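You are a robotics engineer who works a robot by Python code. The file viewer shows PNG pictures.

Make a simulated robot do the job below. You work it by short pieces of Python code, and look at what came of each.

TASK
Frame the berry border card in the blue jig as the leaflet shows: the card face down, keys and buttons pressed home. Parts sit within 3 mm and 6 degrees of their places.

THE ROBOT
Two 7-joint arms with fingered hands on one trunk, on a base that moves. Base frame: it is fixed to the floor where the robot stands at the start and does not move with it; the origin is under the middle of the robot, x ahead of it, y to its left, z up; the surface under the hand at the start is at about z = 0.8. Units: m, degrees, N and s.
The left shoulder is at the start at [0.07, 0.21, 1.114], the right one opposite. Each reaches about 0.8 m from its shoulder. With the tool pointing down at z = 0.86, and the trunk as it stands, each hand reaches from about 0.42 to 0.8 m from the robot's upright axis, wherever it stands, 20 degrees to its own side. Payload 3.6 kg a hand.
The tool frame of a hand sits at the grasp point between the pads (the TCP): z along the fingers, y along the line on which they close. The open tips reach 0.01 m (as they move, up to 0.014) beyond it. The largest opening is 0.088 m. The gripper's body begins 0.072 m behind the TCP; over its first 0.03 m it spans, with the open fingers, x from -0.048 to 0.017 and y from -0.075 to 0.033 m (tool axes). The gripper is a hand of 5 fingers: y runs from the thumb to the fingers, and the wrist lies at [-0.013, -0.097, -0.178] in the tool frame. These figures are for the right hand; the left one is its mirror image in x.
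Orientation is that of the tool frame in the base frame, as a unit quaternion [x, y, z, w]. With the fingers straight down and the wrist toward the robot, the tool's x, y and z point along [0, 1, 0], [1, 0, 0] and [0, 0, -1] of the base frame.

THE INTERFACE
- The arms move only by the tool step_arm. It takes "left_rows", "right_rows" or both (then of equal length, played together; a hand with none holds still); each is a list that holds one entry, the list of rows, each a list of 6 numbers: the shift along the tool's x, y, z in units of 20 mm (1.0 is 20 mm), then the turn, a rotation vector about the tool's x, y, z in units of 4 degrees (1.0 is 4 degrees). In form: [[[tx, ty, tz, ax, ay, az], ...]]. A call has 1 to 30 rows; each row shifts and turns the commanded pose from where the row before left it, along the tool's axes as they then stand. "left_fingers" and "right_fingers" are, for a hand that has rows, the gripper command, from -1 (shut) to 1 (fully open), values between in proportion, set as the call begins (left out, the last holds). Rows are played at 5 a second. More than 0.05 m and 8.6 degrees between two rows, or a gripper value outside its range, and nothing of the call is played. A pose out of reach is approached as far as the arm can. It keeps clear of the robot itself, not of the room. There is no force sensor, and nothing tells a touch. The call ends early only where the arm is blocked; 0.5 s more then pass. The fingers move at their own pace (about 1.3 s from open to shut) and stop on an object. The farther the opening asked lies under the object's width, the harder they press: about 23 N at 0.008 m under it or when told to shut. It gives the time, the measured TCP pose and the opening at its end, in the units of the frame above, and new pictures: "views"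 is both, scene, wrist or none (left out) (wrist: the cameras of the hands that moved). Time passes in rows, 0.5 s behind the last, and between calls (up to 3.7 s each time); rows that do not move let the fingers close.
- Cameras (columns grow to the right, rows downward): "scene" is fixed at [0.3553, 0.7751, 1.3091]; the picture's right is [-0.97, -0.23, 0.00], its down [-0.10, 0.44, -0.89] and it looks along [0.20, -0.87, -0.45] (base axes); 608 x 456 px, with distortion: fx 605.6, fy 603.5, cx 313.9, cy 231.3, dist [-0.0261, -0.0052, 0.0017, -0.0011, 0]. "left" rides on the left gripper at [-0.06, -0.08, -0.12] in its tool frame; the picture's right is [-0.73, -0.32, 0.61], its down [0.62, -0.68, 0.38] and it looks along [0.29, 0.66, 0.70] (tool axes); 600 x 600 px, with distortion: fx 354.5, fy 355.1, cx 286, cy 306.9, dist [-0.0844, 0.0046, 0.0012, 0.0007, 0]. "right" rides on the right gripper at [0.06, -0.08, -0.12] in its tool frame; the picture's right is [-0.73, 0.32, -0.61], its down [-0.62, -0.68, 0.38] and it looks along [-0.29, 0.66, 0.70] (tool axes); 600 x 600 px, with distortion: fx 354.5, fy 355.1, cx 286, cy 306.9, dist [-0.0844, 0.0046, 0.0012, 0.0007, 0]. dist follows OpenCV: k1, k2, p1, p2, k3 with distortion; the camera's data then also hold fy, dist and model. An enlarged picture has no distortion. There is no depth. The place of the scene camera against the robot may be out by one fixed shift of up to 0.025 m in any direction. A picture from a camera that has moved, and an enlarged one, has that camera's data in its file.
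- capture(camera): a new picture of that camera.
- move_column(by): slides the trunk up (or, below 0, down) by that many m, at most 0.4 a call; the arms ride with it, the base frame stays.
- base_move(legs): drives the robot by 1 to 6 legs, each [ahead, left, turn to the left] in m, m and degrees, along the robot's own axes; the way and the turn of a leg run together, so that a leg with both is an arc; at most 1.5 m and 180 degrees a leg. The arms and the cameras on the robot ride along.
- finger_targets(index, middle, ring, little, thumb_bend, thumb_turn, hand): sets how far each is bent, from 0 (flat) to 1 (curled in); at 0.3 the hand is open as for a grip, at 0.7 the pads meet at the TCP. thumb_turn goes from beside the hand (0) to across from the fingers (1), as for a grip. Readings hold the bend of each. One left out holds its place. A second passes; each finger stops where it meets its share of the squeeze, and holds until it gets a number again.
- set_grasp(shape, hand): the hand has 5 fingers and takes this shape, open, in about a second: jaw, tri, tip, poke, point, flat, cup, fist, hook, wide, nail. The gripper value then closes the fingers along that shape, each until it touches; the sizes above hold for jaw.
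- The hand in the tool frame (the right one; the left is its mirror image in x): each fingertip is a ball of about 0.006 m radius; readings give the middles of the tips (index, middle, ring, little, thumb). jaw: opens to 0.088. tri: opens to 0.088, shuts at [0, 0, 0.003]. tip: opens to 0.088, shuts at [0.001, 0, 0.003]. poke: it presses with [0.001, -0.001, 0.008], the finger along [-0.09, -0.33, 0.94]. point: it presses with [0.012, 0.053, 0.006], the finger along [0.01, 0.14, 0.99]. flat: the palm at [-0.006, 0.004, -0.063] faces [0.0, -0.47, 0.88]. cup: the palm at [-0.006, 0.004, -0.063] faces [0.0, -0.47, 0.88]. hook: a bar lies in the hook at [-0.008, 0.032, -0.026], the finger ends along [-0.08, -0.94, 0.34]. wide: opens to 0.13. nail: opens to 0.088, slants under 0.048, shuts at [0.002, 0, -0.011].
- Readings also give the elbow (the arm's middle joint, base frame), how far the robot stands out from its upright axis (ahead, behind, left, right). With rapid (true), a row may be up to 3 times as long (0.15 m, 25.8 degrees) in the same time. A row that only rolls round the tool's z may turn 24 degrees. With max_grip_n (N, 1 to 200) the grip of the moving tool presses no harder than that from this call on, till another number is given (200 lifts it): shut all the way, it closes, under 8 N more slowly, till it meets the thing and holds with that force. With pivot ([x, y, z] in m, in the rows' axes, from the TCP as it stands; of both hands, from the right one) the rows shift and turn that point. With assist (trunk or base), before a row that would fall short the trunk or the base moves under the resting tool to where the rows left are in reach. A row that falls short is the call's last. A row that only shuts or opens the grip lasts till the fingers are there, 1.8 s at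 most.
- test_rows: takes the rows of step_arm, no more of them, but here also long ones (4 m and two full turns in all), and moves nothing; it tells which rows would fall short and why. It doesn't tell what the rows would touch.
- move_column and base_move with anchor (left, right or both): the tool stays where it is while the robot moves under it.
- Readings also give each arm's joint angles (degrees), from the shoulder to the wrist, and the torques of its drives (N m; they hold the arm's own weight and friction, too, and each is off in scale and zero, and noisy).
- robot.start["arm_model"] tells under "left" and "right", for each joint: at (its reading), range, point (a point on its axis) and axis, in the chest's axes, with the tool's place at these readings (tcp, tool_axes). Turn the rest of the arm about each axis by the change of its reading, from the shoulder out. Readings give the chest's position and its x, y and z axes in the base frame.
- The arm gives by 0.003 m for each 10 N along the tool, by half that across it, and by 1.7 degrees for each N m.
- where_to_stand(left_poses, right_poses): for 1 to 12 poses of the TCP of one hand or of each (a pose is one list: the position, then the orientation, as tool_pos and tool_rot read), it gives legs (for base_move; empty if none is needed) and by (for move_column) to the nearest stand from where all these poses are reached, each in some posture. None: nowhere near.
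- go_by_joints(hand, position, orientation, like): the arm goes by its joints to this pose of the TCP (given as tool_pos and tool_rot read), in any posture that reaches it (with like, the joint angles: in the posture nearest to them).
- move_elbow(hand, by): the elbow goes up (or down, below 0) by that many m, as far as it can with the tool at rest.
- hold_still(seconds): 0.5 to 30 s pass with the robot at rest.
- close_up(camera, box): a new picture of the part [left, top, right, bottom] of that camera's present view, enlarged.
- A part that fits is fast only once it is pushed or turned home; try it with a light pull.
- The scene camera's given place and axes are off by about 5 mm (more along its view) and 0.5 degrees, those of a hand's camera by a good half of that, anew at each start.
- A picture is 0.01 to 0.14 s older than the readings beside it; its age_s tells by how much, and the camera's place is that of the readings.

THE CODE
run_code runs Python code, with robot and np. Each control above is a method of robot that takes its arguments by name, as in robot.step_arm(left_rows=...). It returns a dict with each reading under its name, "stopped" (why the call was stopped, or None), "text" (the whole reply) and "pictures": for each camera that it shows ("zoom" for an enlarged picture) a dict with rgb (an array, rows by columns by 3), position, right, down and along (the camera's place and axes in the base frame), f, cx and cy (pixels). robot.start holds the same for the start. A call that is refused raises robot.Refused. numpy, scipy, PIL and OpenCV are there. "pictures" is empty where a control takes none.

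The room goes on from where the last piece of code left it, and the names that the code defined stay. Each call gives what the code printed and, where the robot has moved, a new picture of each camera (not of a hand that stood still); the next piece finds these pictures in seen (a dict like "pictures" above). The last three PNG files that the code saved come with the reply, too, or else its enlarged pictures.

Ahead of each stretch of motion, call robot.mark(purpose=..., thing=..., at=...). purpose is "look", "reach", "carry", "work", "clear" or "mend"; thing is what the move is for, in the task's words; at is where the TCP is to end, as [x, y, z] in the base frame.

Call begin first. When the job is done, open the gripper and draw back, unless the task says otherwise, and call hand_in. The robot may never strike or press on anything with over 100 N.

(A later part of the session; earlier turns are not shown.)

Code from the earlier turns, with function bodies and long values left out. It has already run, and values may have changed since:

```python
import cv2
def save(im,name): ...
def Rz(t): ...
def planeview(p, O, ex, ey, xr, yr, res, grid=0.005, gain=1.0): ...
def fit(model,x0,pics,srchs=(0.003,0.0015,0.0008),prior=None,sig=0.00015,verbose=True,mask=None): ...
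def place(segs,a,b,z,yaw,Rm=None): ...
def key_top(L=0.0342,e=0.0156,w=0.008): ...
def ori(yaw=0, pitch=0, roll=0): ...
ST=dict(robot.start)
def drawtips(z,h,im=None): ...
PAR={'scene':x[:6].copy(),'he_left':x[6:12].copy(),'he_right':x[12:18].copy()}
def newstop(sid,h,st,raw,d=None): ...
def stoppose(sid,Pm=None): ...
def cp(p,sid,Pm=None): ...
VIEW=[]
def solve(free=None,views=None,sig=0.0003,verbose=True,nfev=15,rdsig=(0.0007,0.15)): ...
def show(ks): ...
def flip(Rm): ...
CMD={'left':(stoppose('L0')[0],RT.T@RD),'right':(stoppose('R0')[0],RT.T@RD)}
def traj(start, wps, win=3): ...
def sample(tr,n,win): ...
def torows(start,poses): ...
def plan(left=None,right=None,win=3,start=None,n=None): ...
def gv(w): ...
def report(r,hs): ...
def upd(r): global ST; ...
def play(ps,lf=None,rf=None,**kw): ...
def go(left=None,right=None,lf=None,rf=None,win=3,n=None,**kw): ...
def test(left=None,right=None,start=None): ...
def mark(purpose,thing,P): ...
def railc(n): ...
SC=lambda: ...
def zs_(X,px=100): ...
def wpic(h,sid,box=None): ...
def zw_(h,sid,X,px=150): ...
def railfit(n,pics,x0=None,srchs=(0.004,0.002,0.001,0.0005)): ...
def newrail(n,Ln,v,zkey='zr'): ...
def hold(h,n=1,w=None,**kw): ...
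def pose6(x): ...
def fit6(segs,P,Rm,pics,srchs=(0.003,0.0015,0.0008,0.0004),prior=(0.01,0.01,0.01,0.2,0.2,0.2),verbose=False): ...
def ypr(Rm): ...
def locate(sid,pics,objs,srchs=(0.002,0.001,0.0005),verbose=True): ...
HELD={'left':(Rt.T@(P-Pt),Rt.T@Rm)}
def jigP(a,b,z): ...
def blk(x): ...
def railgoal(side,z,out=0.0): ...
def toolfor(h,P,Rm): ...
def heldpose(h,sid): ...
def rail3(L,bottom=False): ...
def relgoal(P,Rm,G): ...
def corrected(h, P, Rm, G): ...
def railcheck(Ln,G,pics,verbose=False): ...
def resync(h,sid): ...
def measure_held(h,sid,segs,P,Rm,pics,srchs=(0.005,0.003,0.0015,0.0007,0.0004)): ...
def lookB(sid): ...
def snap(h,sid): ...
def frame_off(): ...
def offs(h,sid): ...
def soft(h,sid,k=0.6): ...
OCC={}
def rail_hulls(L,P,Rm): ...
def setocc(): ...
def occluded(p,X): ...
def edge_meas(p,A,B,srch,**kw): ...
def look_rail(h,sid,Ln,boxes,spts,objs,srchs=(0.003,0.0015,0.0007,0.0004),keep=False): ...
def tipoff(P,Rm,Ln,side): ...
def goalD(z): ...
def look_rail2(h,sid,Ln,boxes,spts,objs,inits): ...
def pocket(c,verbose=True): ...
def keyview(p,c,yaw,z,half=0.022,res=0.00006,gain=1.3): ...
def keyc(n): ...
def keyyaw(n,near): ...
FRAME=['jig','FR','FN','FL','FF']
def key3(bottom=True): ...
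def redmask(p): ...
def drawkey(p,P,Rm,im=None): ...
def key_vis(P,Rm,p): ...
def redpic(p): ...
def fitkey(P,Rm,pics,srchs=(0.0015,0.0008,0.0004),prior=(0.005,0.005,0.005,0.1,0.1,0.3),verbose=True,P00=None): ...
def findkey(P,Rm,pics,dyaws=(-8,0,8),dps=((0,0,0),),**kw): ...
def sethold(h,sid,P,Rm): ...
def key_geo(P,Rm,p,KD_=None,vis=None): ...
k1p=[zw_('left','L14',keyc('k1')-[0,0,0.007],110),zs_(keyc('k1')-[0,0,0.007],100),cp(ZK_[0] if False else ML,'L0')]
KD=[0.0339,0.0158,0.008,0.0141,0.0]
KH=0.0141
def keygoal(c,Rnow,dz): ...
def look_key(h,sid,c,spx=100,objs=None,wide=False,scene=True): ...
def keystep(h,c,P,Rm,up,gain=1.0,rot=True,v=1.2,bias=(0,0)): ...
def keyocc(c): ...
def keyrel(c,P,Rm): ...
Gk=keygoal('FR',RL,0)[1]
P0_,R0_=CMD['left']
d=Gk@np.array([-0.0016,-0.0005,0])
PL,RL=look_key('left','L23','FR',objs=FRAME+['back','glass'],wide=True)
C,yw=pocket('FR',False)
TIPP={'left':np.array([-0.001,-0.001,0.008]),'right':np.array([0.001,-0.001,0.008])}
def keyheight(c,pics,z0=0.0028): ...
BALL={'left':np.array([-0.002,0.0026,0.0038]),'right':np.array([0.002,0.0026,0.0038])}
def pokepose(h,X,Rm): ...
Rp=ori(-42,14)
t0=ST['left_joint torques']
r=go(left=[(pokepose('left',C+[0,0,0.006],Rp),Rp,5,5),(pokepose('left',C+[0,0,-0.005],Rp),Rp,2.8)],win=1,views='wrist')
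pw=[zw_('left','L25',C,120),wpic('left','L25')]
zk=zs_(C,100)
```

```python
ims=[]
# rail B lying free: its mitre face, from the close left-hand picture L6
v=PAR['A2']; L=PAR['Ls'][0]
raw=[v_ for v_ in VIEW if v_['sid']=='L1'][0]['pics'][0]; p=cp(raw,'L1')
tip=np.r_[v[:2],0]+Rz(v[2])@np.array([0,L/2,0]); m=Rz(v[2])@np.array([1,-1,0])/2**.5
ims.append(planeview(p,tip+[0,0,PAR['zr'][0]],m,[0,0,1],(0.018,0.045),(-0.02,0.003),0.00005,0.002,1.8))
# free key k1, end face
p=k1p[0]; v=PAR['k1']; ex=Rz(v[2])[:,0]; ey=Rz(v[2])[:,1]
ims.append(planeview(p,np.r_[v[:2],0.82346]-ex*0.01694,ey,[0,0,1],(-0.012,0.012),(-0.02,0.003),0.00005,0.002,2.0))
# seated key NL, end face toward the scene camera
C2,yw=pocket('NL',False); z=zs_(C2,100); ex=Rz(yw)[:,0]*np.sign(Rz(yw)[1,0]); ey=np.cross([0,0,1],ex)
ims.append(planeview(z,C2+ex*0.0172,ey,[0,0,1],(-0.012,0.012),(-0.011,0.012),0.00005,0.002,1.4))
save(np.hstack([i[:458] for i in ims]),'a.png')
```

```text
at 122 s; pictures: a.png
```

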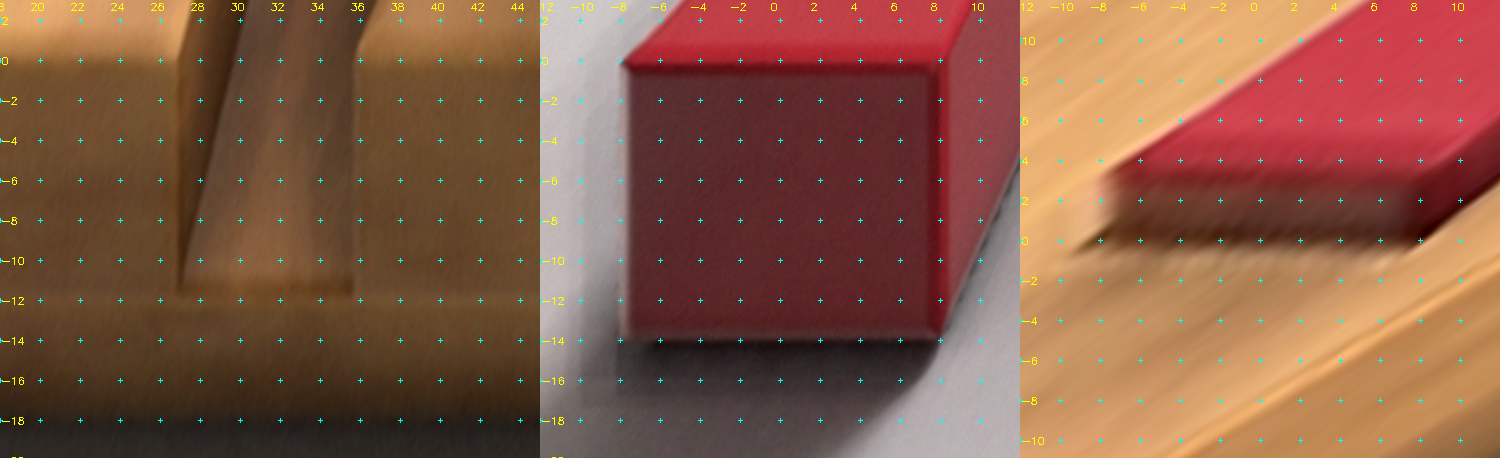

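```python
r=go(left=[(CMD['left'][0]-[0,0,0.004],None,2)],win=1,views='wrist'); newstop('L26','left',ST,r['pictures']['left'])
print(r['left_fingertips'][0],r['left_joint torques'])
pw=[zw_('left','L26',C,120),wpic('left','L26')]; locate('L26',pw,FRAME+['back','glass'],srchs=(0.003,0.0015,0.0006)); zk2=zs_(C,100)
keyheight('FR',[cp(pw[0],'L26'),zk2],0.0025)
save(np.hstack([cv2.resize(z_['rgb'][160:270,220:400],None,fx=4,fy=4,interpolation=cv2.INTER_CUBIC) for z_ in (zk,zk2)]),'a.png')
```

```text
left cmd [571.7  70.4 834.4] d [-0.   0.4 11.1] dr [-0.55 -0.61 -0.08] w 0.1 q [  69    8 -103   65   76  -16    1]
[-0.0023, -0.0015, 0.0023] [2.83, 1.16, -2.9, -1.02, -0.77, -2.77, -0.18]
L26 true-cmd [ 0.4  -0.62 10.73] [-0.48 -0.58 -0.06] true-read [ 0.42 -1.01 -0.36] sd [0.14 0.06 0.12 0.37 0.33 0.4 ] n 170
FR proud 2.80 off [0.5  0.07]
at 123 s; pictures: scene, a.png
```

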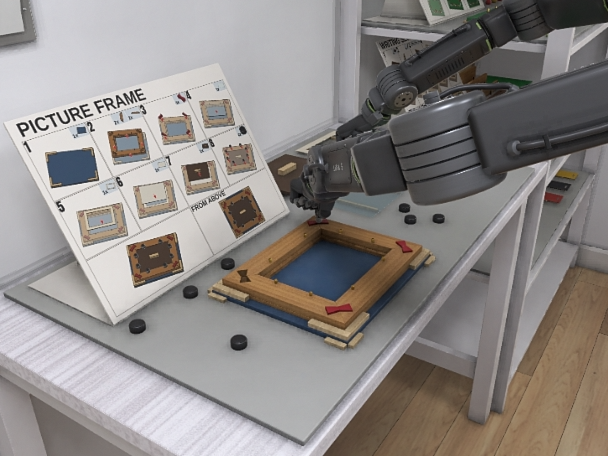

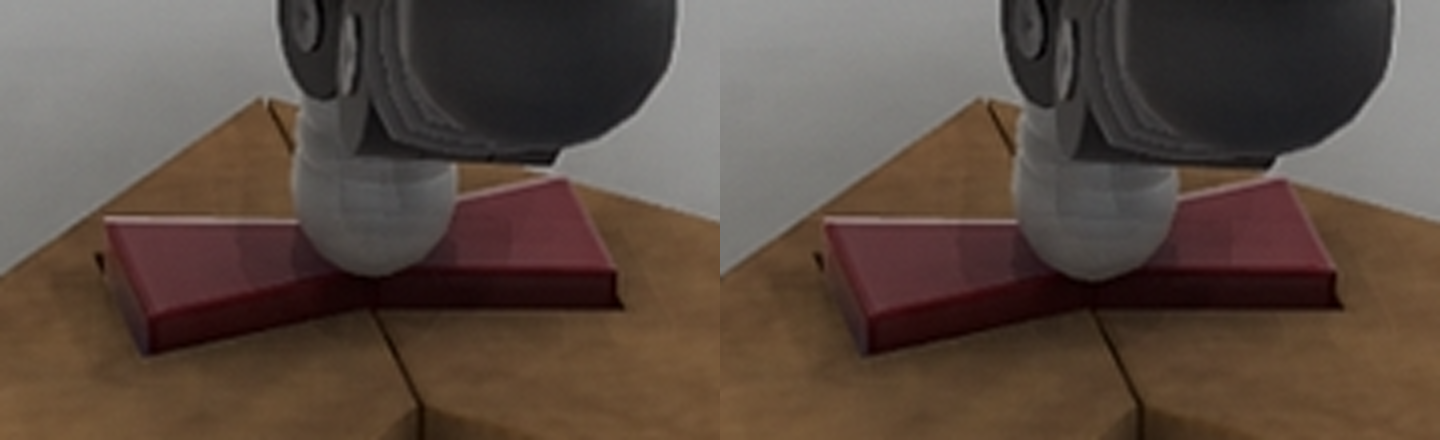

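```python
mark('reach','key',C+[0,0,0.01])
Rn=ori(-45)
r=go(left=[(pokepose('left',C+[0,0,0.006],Rp),Rp,6),(C+[0,0,0.026],Rn,6,5)],win=1)
r=upd(robot.set_grasp(shape='nail',hand='left')); print(r['left_fingertips'],r['left_bend'])
r=go(left=[(C+[0,0,0.018],Rn,2)],win=1,lf=0.019,views='wrist'); print(r['left_fingertips'],r['left_bend']); newstop('L27','left',ST,r['pictures']['left'])
pw=[zw_('left','L27',C,130),wpic('left','L27')]; locate('L27',pw,FRAME+['back','glass'],srchs=(0.003,0.0015,0.0006)); zk2=zs_(C+[0,0,0.01],100)
keyheight('FR',[cp(pw[0],'L27'),zk2],0.0025)
save(np.hstack([np.clip(pw[0]['rgb']*1.3,0,255).astype(np.uint8)[:450],drawtips(zk2,'left')[:450]]),'a.png')
```

```text
left cmd [573.   66.6 860.6] d [-1.1  0.   0.5] dr [-0.22  0.13  0.08] w 0.1 q [  74    2 -102   59   87  -34   -8]
[[0.0003, 0.0481, 0.0025], [0.0076, -0.0027, -0.0386], [0.0207, -0.0059, -0.046], [0.0297, -0.0071, -0.0518], [-0.0005, -0.047, 0.0024]] [0.32, 0.93, 0.95, 0.96, 0.36, 0.98]
left cmd [573.   66.6 852.6] d [0.5 0.7 1.1] dr [-0.28  0.23  0.08] w 26.1 q [  73    2 -102   57   88  -34   -9]
[[-0.002, 0.0163, -0.0117], [0.0076, -0.0037, -0.0397], [0.0211, -0.0067, -0.0471], [0.0297, -0.0071, -0.0518], [-0.0007, -0.0206, -0.0113]] [0.71, 0.93, 0.95, 0.97, 0.47, 1.0]
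L27 true-cmd [-0.22  0.29 -0.16] [-0.18  0.18  0.06] true-read [-0.74 -0.37 -1.21] sd [0.12 0.05 0.14 0.46 0.37 0.36] n 176
FR proud 3.04 off [0.03 0.22]
at 127 s; pictures: scene, left, a.png
```

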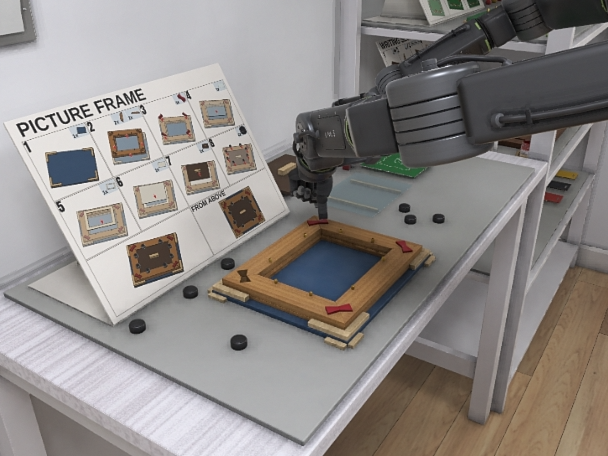

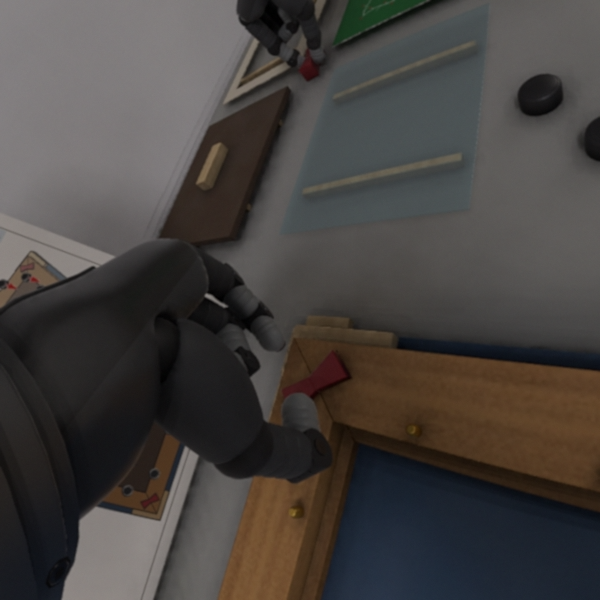

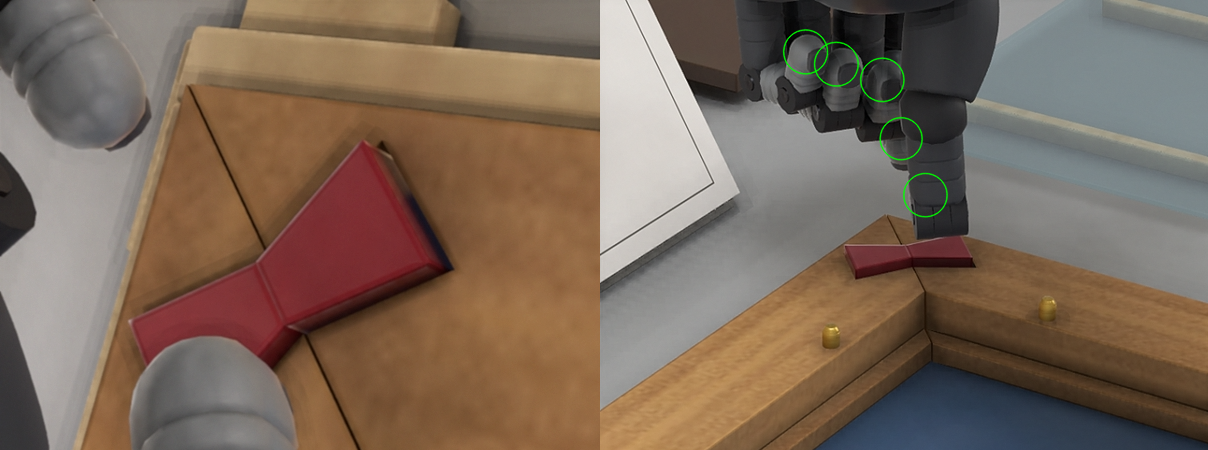

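```python
gp=C+Rn@np.array([0.001,0.001,0])+[0,0,-0.004]
mark('work','key',gp)
r=go(left=[(gp+[0,0,0.004],Rn,7),(gp,Rn,3)],win=1)
r=hold('left',1,0,max_grip_n=5); print(r['left_fingertips'][0],r['left_fingertips'][4])
z0=zs_(C,100)
r=go(left=[(gp+[0,0,0.004],Rn,2)],win=1,views='wrist'); print(r['left_fingertips'][0],r['left_fingertips'][4])
z1=zs_(C,100)
save(np.hstack([cv2.resize(z_['rgb'][130:360,200:420],None,fx=2.5,fy=2.5,interpolation=cv2.INTER_CUBIC) for z_ in (z0,z1)]),'a.png')
```

```text
left cmd [574.4  66.6 830.6] d [-0.6 -0.8  0.2] dr [ 0.06 -0.1   0.08] w 19.4 q [  71    0 -103   53   90  -32  -12]
left cmd [574.4  66.6 830.6] d [-0.5 -1.   0.5] dr [ 0.12 -0.19  0.08] w 4.0 q [  71    0 -103   53   90  -32  -12]
[-0.0029, 0.007, -0.0098] [-0.002, -0.0112, -0.0108]
left cmd [574.4  66.6 834.6] d [-0.8 -0.4 -0.1] dr [ 0.12 -0.19  0.08] w 3.3 q [  72    0 -103   54   90  -32  -12]
[-0.0029, 0.007, -0.0098] [-0.002, -0.0112, -0.0108]
at 131 s; pictures: scene, left, a.png
```

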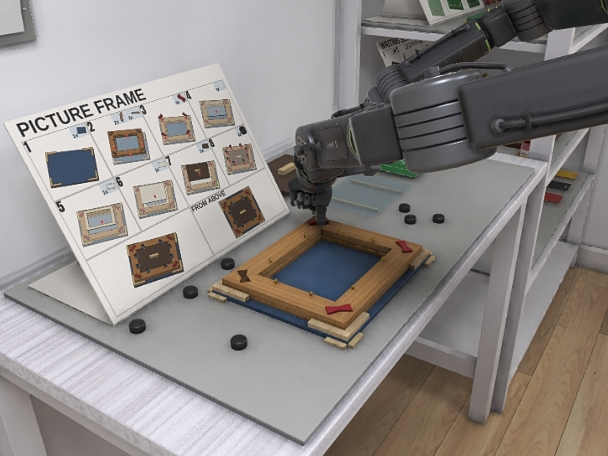

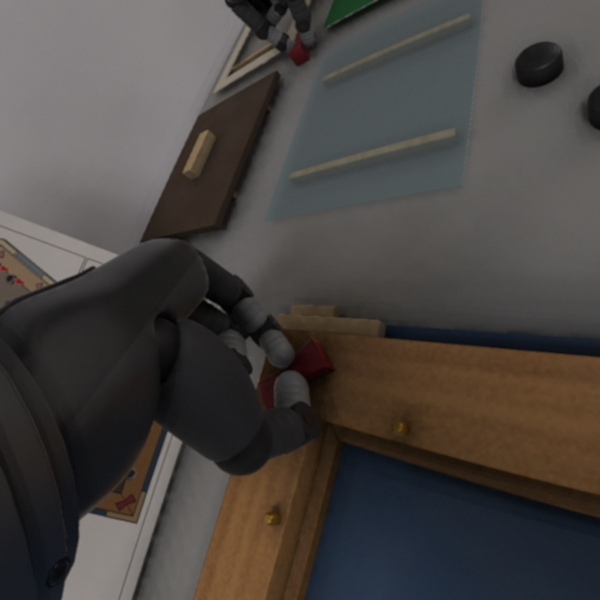

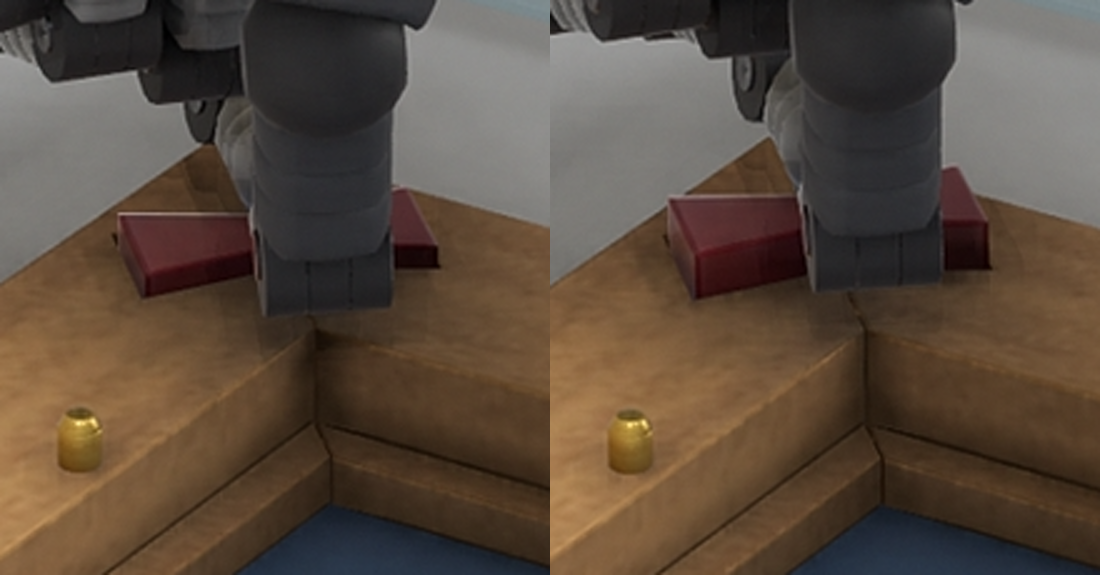

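```python
r=go(left=[(gp+[0,0,0.008],Rn,2)],win=1,views='wrist'); print(r['left_fingertips'][0],r['left_fingertips'][4]); newstop('L28','left',ST,r['pictures']['left'])
z2=zs_(C,100); pw=[zw_('left','L28',C+[0,0,0.005],130)]
save(np.hstack([cv2.resize(z2['rgb'][130:360,200:420],None,fx=2.5,fy=2.5,interpolation=cv2.INTER_CUBIC),np.clip(pw[0]['rgb']*1.4,0,255).astype(np.uint8)[:575]]),'a.png')
```

```text
left cmd [574.4  66.6 838.6] d [ 0.5  0.5 -0.3] dr [ 0.12 -0.19  0.08] w 3.4 q [  72    0 -103   54   89  -32  -11]
[-0.0029, 0.007, -0.0098] [-0.002, -0.0112, -0.0108]
at 132 s; pictures: scene, left, a.png
```

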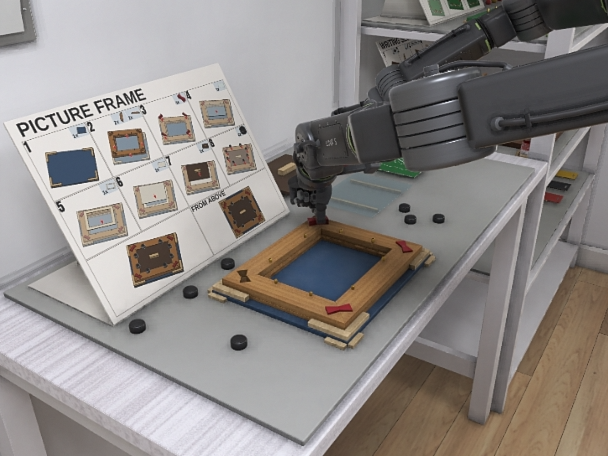

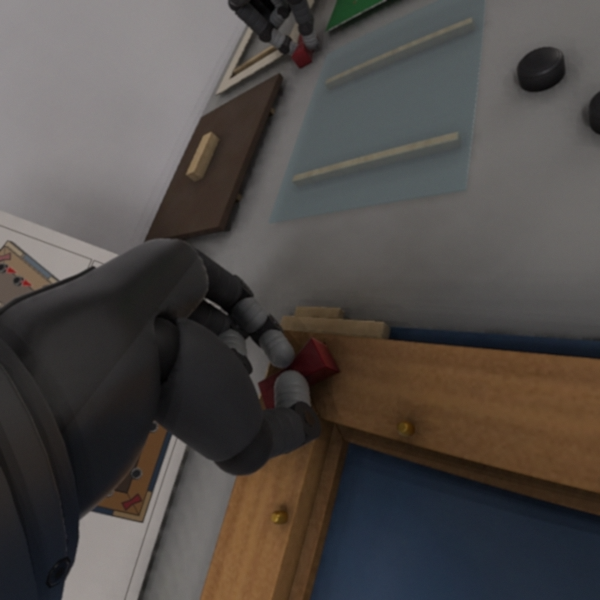

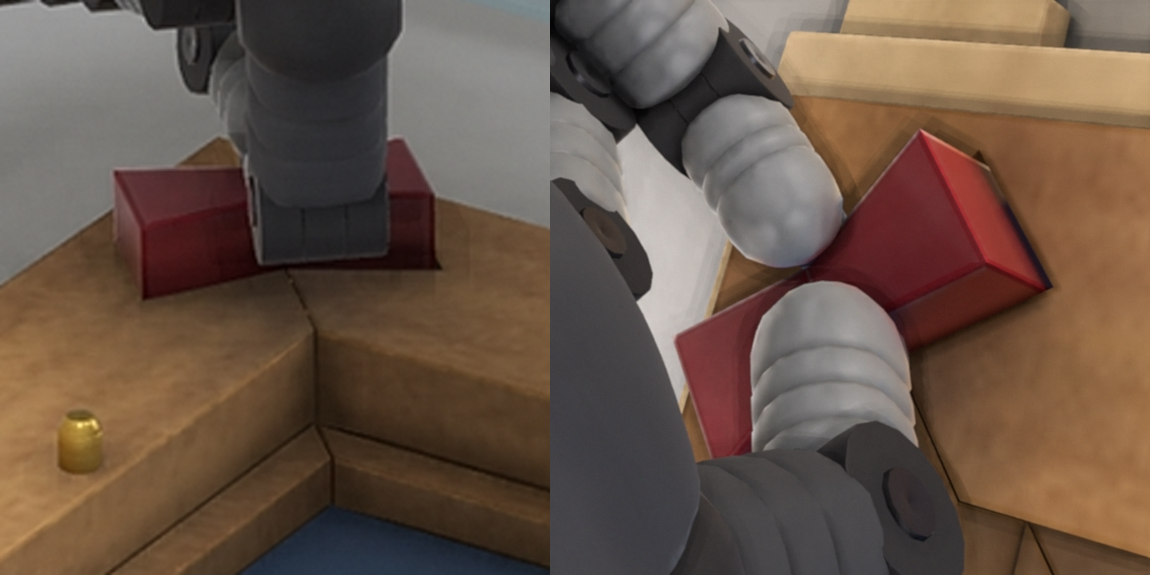

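```python
mark('mend','key',gp+[0,0,0.02])
r=go(left=[(gp+[0,0,0.021],Rn,4)],win=1)
r=go(left=[(gp+[0,0,0.0155],Rn,2.8)],win=1,views='wrist'); newstop('L29','left',ST,r['pictures']['left'])
Pt,Rt=stoppose('L29'); Gk=keygoal('FR',Rz(np.radians(45)),0.0028); HELD['left']=(Rt.T@(Gk[0]-Pt),Rt.T@Gk[1]); OCC.pop('keyFR',None)
PL,RL=look_key('left','L29','FR',objs=FRAME+['back','glass'],wide=True)
```

```text
left cmd [574.4  66.6 851.6] d [-1.7 -0.7 -0.2] dr [ 0.12 -0.19  0.08] w 3.3 q [  74    1 -103   57   88  -33   -9]
left cmd [574.4  66.6 846.1] d [-0.  -0.1  1. ] dr [ 0.12 -0.19  0.08] w 3.3 q [  73    1 -103   56   89  -33  -10]
L29 true-cmd [ 0.7  -0.37  0.35] [ 0.08 -0.09  0.06] true-read [ 0.7  -0.28 -0.61] sd [0.12 0.05 0.13 0.43 0.32 0.36] n 183
key scores [100, 100, 100, 101, 100, 100, 100, 100, 100]
left held [572.52  67.27 852.69] [44.52  1.6   0.16] in tool [-1.05 -2.56 -6.2 ]
bottom centre in pocket axes (long,across,up) [-0.22  0.84  3.95] ypr [-0.68  1.6   0.16]
at 133 s; pictures: scene, left, a.png
```

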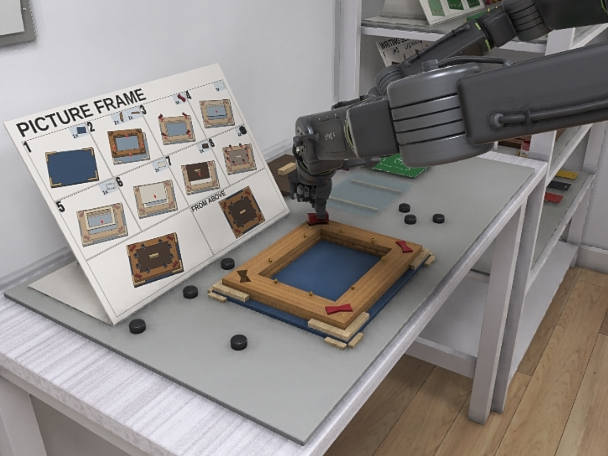

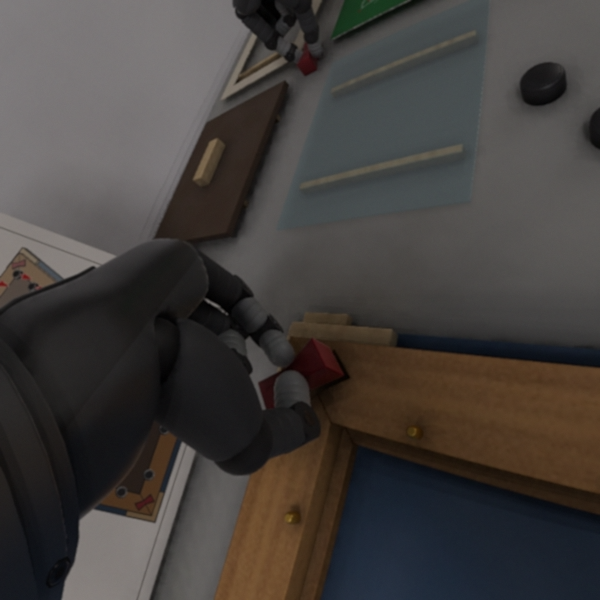

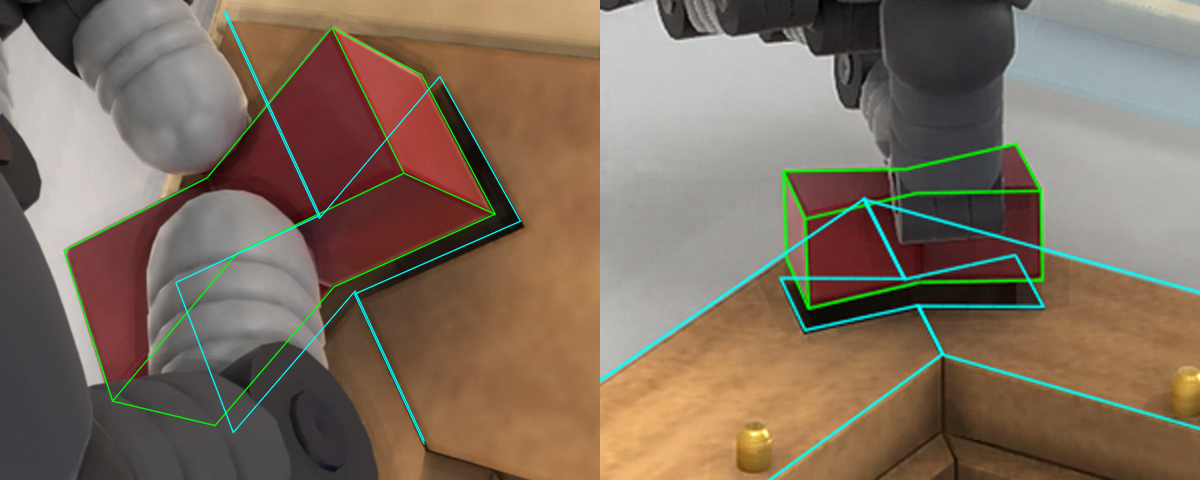

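```python
w=keystep('left','FR',PL,RL,0.0006,v=1.4)
r=go(left=[w],win=1,views='wrist'); newstop('L30','left',ST,r['pictures']['left'])
PL,RL=look_key('left','L30','FR',objs=FRAME+['back','glass'])
def relv(c,P,Rm):
    C,yw=pocket(c,False); return keygoal(c,Rm,0)[1].T@(P+Rm@np.array([0,0,-KH])-C)
e=relv('FR',PL,RL)
if abs(e[:2]).max()<0.0007:
    w1=keystep('left','FR',PL,RL,0.0,gain=0.7,rot=False,v=0.8); w2=(w1[0]-[0,0,0.004],w1[1],1.4)
    r=go(left=[w1,w2],win=1,views='wrist'); newstop('L31','left',ST,r['pictures']['left'])
    PL,RL=look_key('left','L31','FR',objs=FRAME+['back','glass'],wide=True)
```

```text
left cmd [575.   66.  842.8] d [-0.4 -0.6  0.3] dr [-0.07 -0.06  0.  ] w 3.4 q [  73    1 -104   57   85  -32   -6]
L30 true-cmd [-0.55 -0.88  0.34] [-0.06 -0.05  0.01] true-read [-0.12 -0.23  0.07] sd [0.13 0.05 0.12 0.41 0.32 0.41] n 165
key scores [106]
left held [571.99  66.04 849.14] [45.16 -0.03  0.84] in tool [-0.9  -2.34 -6.01]
bottom centre in pocket axes (long,across,up) [-1.06  0.52  0.39] ypr [-0.03 -0.03  0.84]
at 134 s; pictures: scene, left, a.png
```

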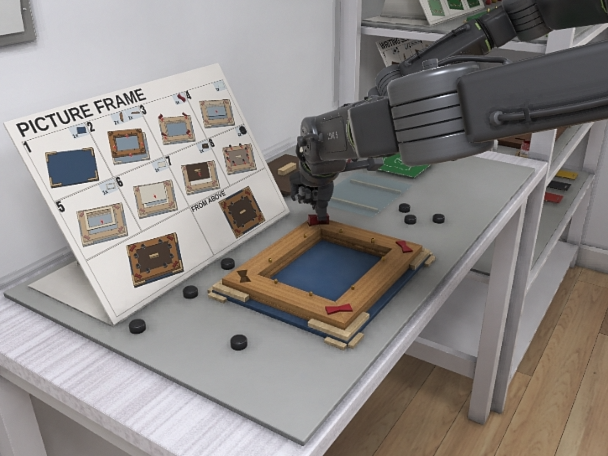

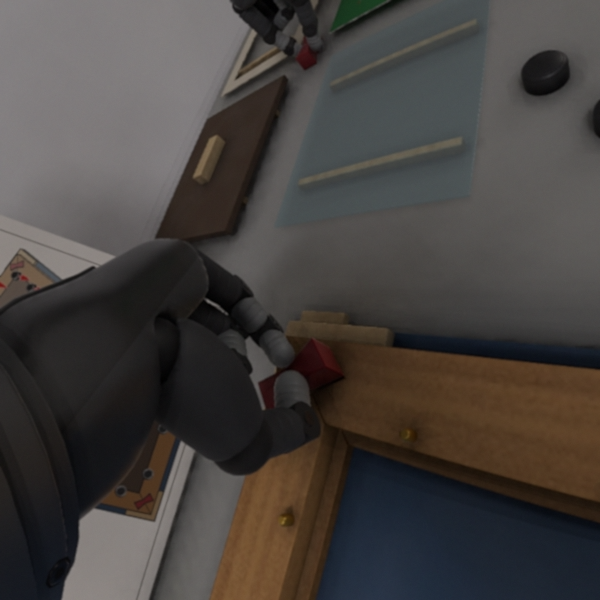

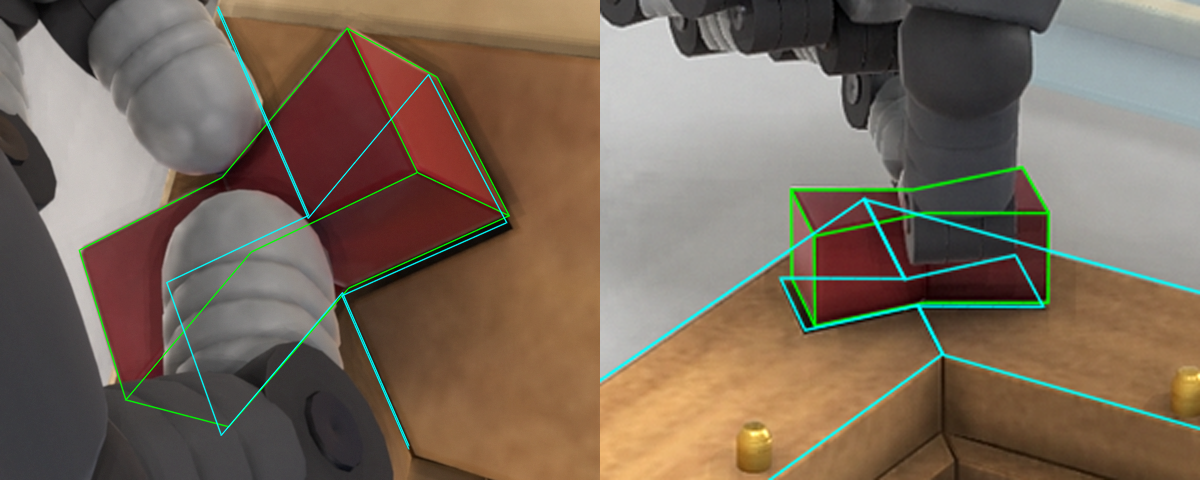

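```python
w1=keystep('left','FR',PL,RL,0.0,gain=1.0,rot=False,v=0.7); w2=(w1[0]-[0,0,0.004],w1[1],1.4)
r=go(left=[w1,w2],win=1,views='wrist'); newstop('L31','left',ST,r['pictures']['left'])
PL,RL=look_key('left','L31','FR',objs=FRAME+['back','glass'],wide=True)
```

```text
left cmd [576.1  66.4 838.4] d [-1.1  0.8  2.3] dr [-0.07 -0.06  0.  ] w 3.4 q [  73    0 -104   56   86  -32   -7]
L31 true-cmd [-0.56 -0.25  1.42] [-0.    0.01  0.04] true-read [ 0.57 -1.05 -0.84] sd [0.12 0.05 0.12 0.4  0.33 0.38] n 168
key scores [78, 77, 78, 78, 77, 77, 78, 78, 77]
left held [573.31  67.   845.58] [45.21  0.04  2.27] in tool [-0.81 -2.15 -5.76]
bottom centre in pocket axes (long,across,up) [ 0.53  0.61 -3.15] ypr [0.01 0.04 2.27]
at 136 s; pictures: scene, left, a.png
```

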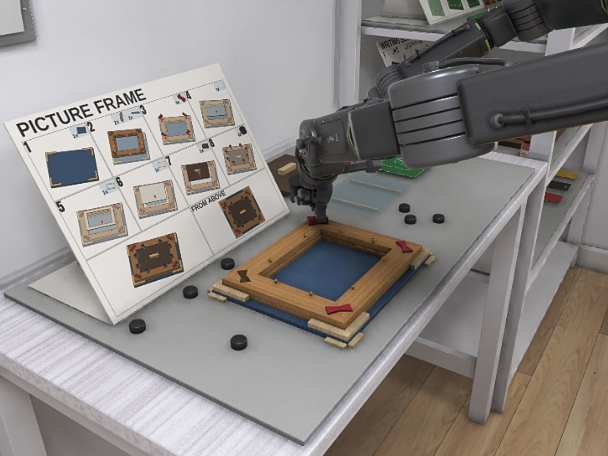

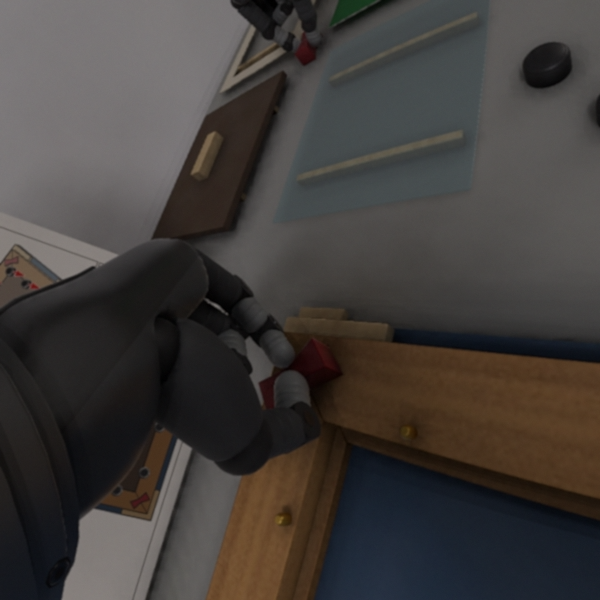

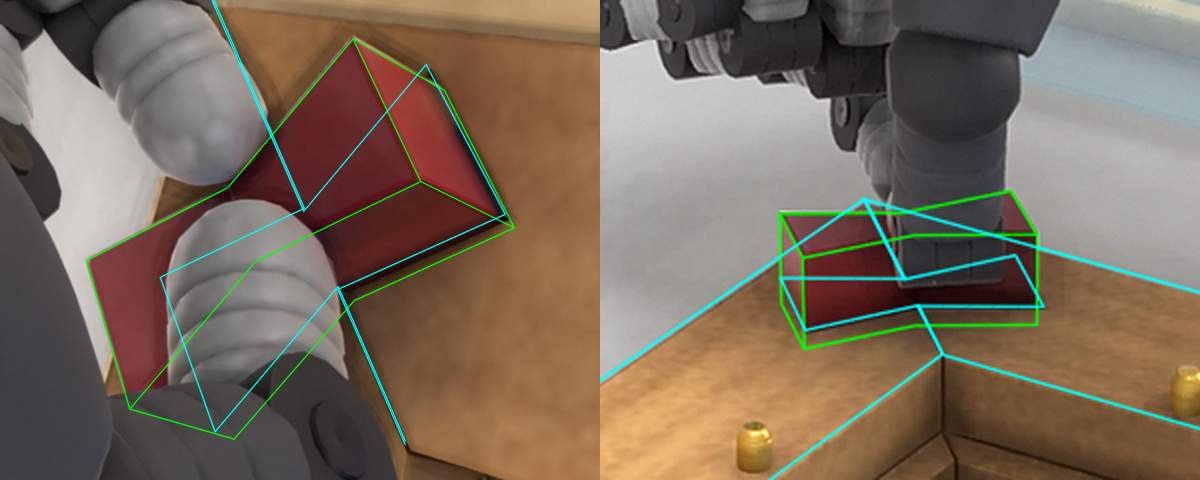

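```python
P0_,R0_=CMD['left']; zh=P0_[2]-0.0079
mark('work','key',np.r_[P0_[:2],zh])
r=go(left=[(np.r_[P0_[:2],zh],R0_,2.7),(np.r_[P0_[:2],zh-0.006],R0_,2)],win=1); print(r['left_fingertips'][0],r['left_fingertips'][4],r['left_joint torques'])
z0=zs_(C,100)
r=go(left=[(np.r_[P0_[:2],zh+0.001],R0_,3.5),(np.r_[P0_[:2],zh+0.005],R0_,2)],win=1,views='wrist'); print(r['left_fingertips'][0],r['left_fingertips'][4],r['left_joint torques'])
z1=zs_(C,100)
save(np.hstack([cv2.resize(z_['rgb'][130:360,200:420],None,fx=2.5,fy=2.5,interpolation=cv2.INTER_CUBIC) for z_ in (z0,z1)]),'a.png')
```

```text
left cmd [576.1  66.4 824.5] d [-0.3 -0.3  6.3] dr [-0.17 -0.12  0.11] w 5.5 q [  71   -1 -103   53   86  -31   -9]
[-0.0027, 0.0052, -0.0116] [-0.0019, -0.0105, -0.012] [6.82, -2.67, 2.48, 1.14, -0.38, -0.68, -0.04]
left cmd [576.1  66.4 835.5] d [-0.3  1.   0.7] dr [-0.16 -0.11 -0.14] w 4.2 q [  72    0 -103   55   85  -32   -8]
[-0.0032, 0.0072, -0.0099] [-0.0019, -0.0105, -0.012] [12.89, -2.98, 5.73, 0.39, -0.38, 0.13, 0.08]
at 138 s; pictures: scene, left, a.png
```

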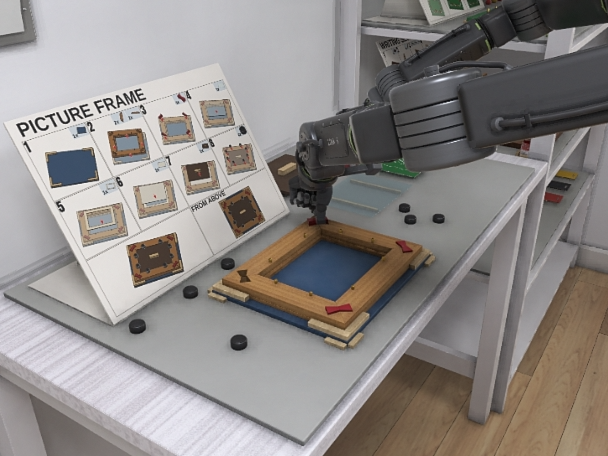

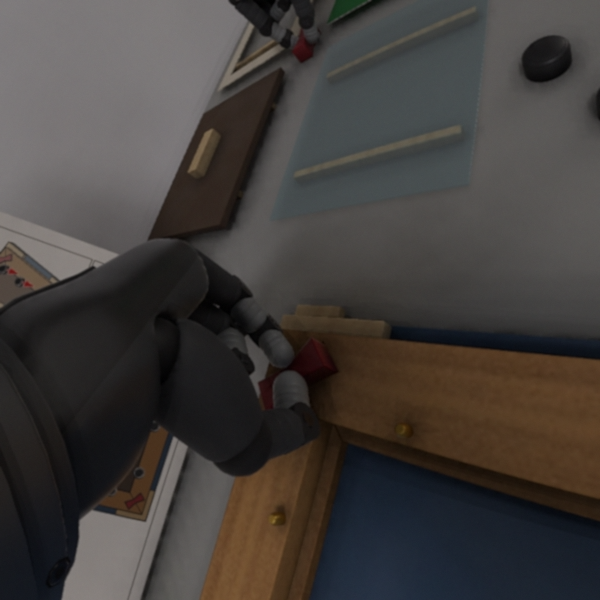

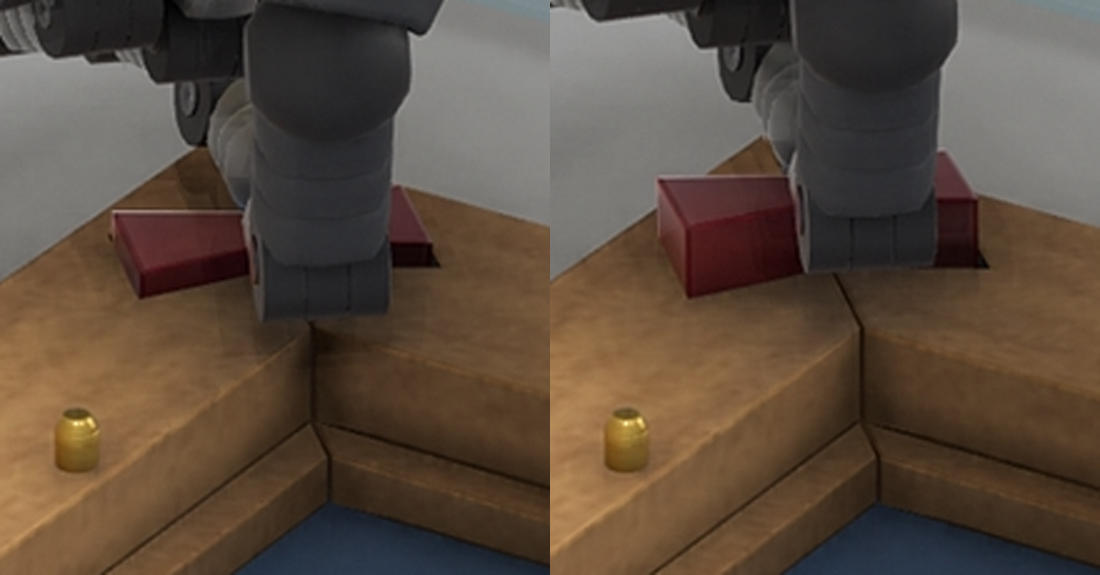

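```python
P0_,R0_=CMD['left']
r=go(left=[(P0_+[0,0,0.001],R0_,1)],win=1,n=3,lf=0.019)
r=hold('left',1,0); print(r['left_fingertips'][0],r['left_fingertips'][4])
mid=(np.array(r['left_fingertips'][0])+np.array(r['left_fingertips'][4]))/2
Rq=ori(-45,-5); Pq=C+[0.0005,0.0003,0.003+0.0075]-Rq@mid
mark('work','key',Pq)
r=go(left=[(Pq+[0,0,0.001],Rq,2,3),(Pq-[0,0,0.016],Rq,3.4)],win=1,views='wrist'); print(r['left_fingertips'][0],r['left_fingertips'][4],r['left_joint torques']); newstop('L32','left',ST,r['pictures']['left'])
z0=zs_(C,100); pw=[zw_('left','L32',C+[0,0,0.005],130)]
save(np.hstack([cv2.resize(z0['rgb'][130:360,200:420],None,fx=2.5,fy=2.5,interpolation=cv2.INTER_CUBIC),np.clip(pw[0]['rgb']*1.4,0,255).astype(np.uint8)[:575]]),'a.png')
```

```text
left cmd [576.1  66.4 836.5] d [-0.2  0.6  1.4] dr [-0.16 -0.11 -0.14] w 19.1 q [  72    0 -103   55   85  -32   -8]
left cmd [576.1  66.4 836.5] d [-0.2  0.6  1.4] dr [-0.16 -0.11 -0.14] w 0.0 q [  72    0 -103   55   85  -32   -8]
[-0.0031, 0.0035, -0.0111] [-0.0011, -0.0059, -0.0113]
left cmd [575.1  68.2 817.9] d [ 1.5 -1.9 11.9] dr [-0.59 -0.47  0.11] w 2.3 q [ 68  -5 -95  44  86 -40 -17]
[-0.0044, 0.0005, -0.0128] [-0.002, -0.0063, -0.0152] [0.15, -1.11, -3.59, 0.43, -0.91, -2.02, -0.1]
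at 144 s; pictures: scene, left, a.png
```

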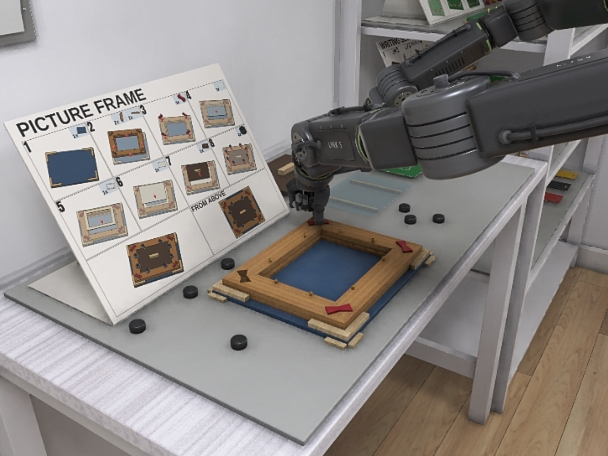

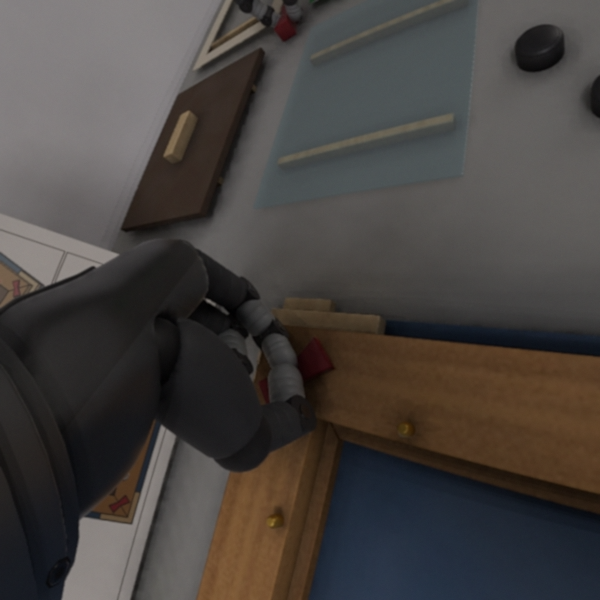

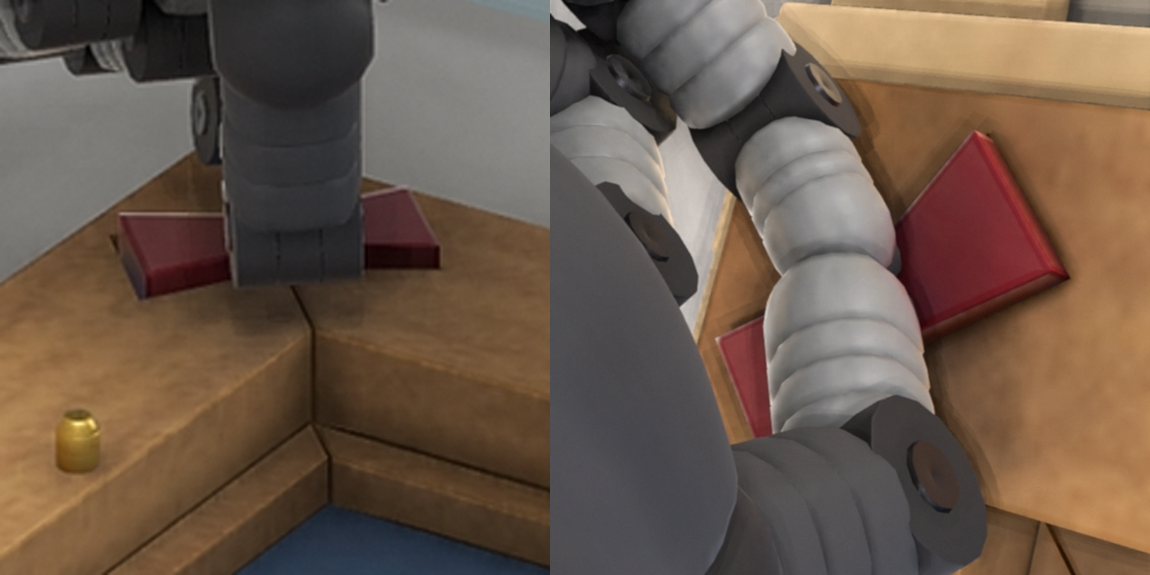

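```python
mark('work','key',gp)
r=go(left=[(gp+[0,0,0.0065],Rn,5,2)],win=1)
r=hold('left',1,0.019); z0=zs_(C,100)
r=go(left=[(gp+[0.0005,0.0003,0],Rn,3.3)],win=1)
r=hold('left',1,0,max_grip_n=2); print(r['left_fingertips'][0],r['left_fingertips'][4])
z1=zs_(C,100)
r=go(left=[(gp+[0.0005,0.0003,0.0045],Rn,2.3)],win=1); print(r['left_fingertips'][0],r['left_fingertips'][4])
z2=zs_(C,100)
save(np.hstack([cv2.resize(z_['rgb'][130:360,200:420],None,fx=2.5,fy=2.5,interpolation=cv2.INTER_CUBIC) for z_ in (z0,z1,z2)]),'a.png')
```

```text
left cmd [574.4  66.6 837.1] d [ 0.9  0.  -0.8] dr [ 0.   -0.    0.08] w 0.0 q [ 68   0 -96  54  83 -36 -12]
left cmd [574.4  66.6 837.1] d [ 0.8  0.2 -1. ] dr [ 0.   -0.    0.08] w 18.1 q [ 68   0 -96  54  83 -36 -12]
left cmd [574.9  66.9 830.6] d [-0.8  0.7  0.9] dr [-0.   -0.    0.08] w 18.3 q [ 68   0 -95  52  83 -36 -13]
left cmd [574.9  66.9 830.6] d [-0.7  1.1  0.9] dr [-0.   -0.    0.22] w 3.2 q [ 68   0 -95  52  83 -36 -13]
[-0.0027, 0.0063, -0.0108] [-0.0016, -0.0111, -0.0104]
left cmd [574.9  66.9 835.1] d [-2.  -0.1  1. ] dr [-0.06  0.1   0.22] w 2.9 q [ 68   0 -95  54  83 -36 -12]
[-0.0027, 0.0063, -0.0108] [-0.0016, -0.0111, -0.0104]
at 149 s; pictures: scene, left, a.png
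```

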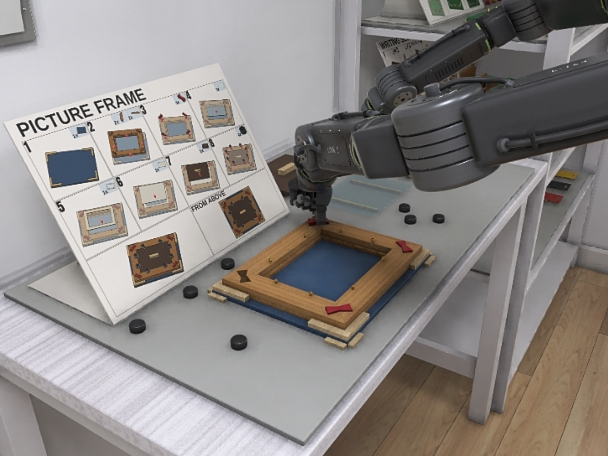

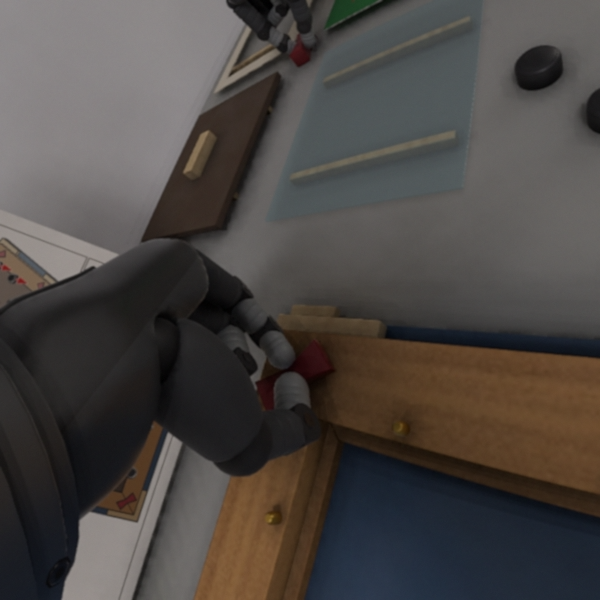

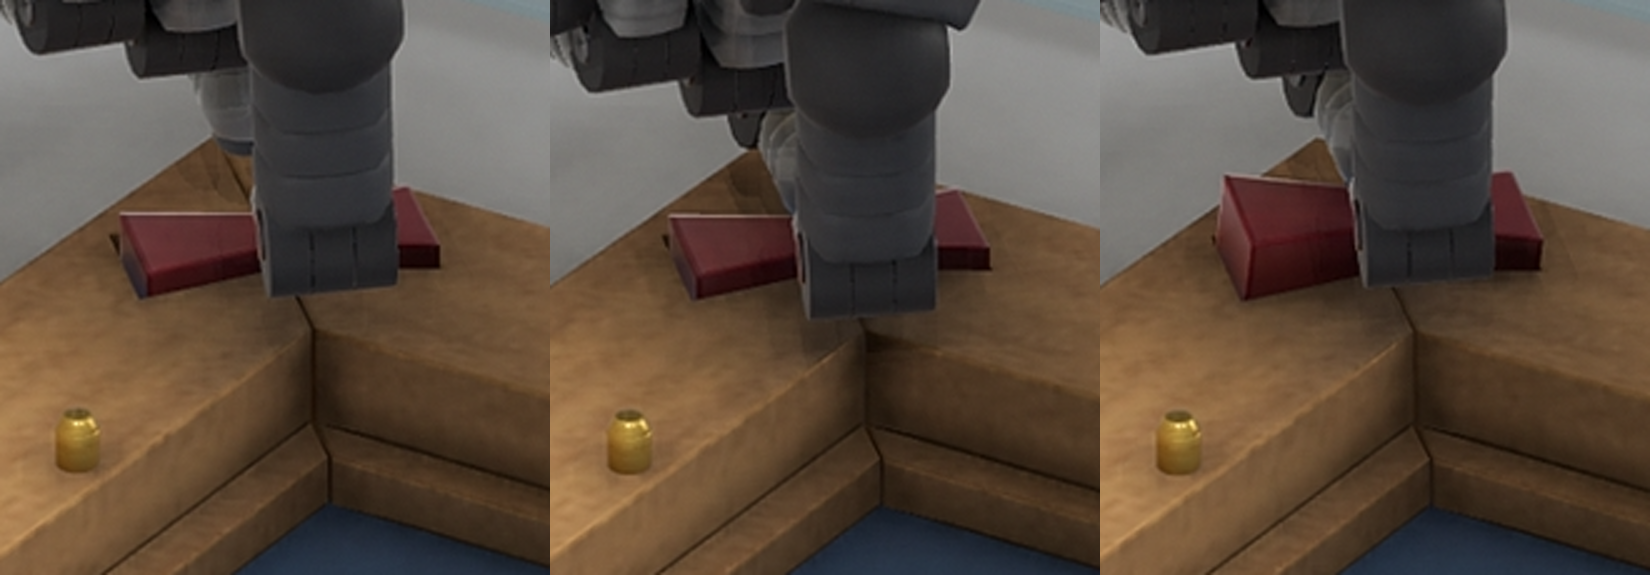

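```python
za=robot.close_up(camera='scene',box=[105,218,205,293])['pictures']['zoom']; zb_=robot.close_up(camera='scene',box=[65,190,165,265])['pictures']['zoom']
save(np.hstack([cv2.resize(za['rgb'][60:430,130:500],None,fx=2.6,fy=2.6,interpolation=cv2.INTER_CUBIC),cv2.resize(zb_['rgb'][30:400,60:430],None,fx=2.6,fy=2.6,interpolation=cv2.INTER_CUBIC)]),'a.png')
```

```text
at 149 s; pictures: a.png
```

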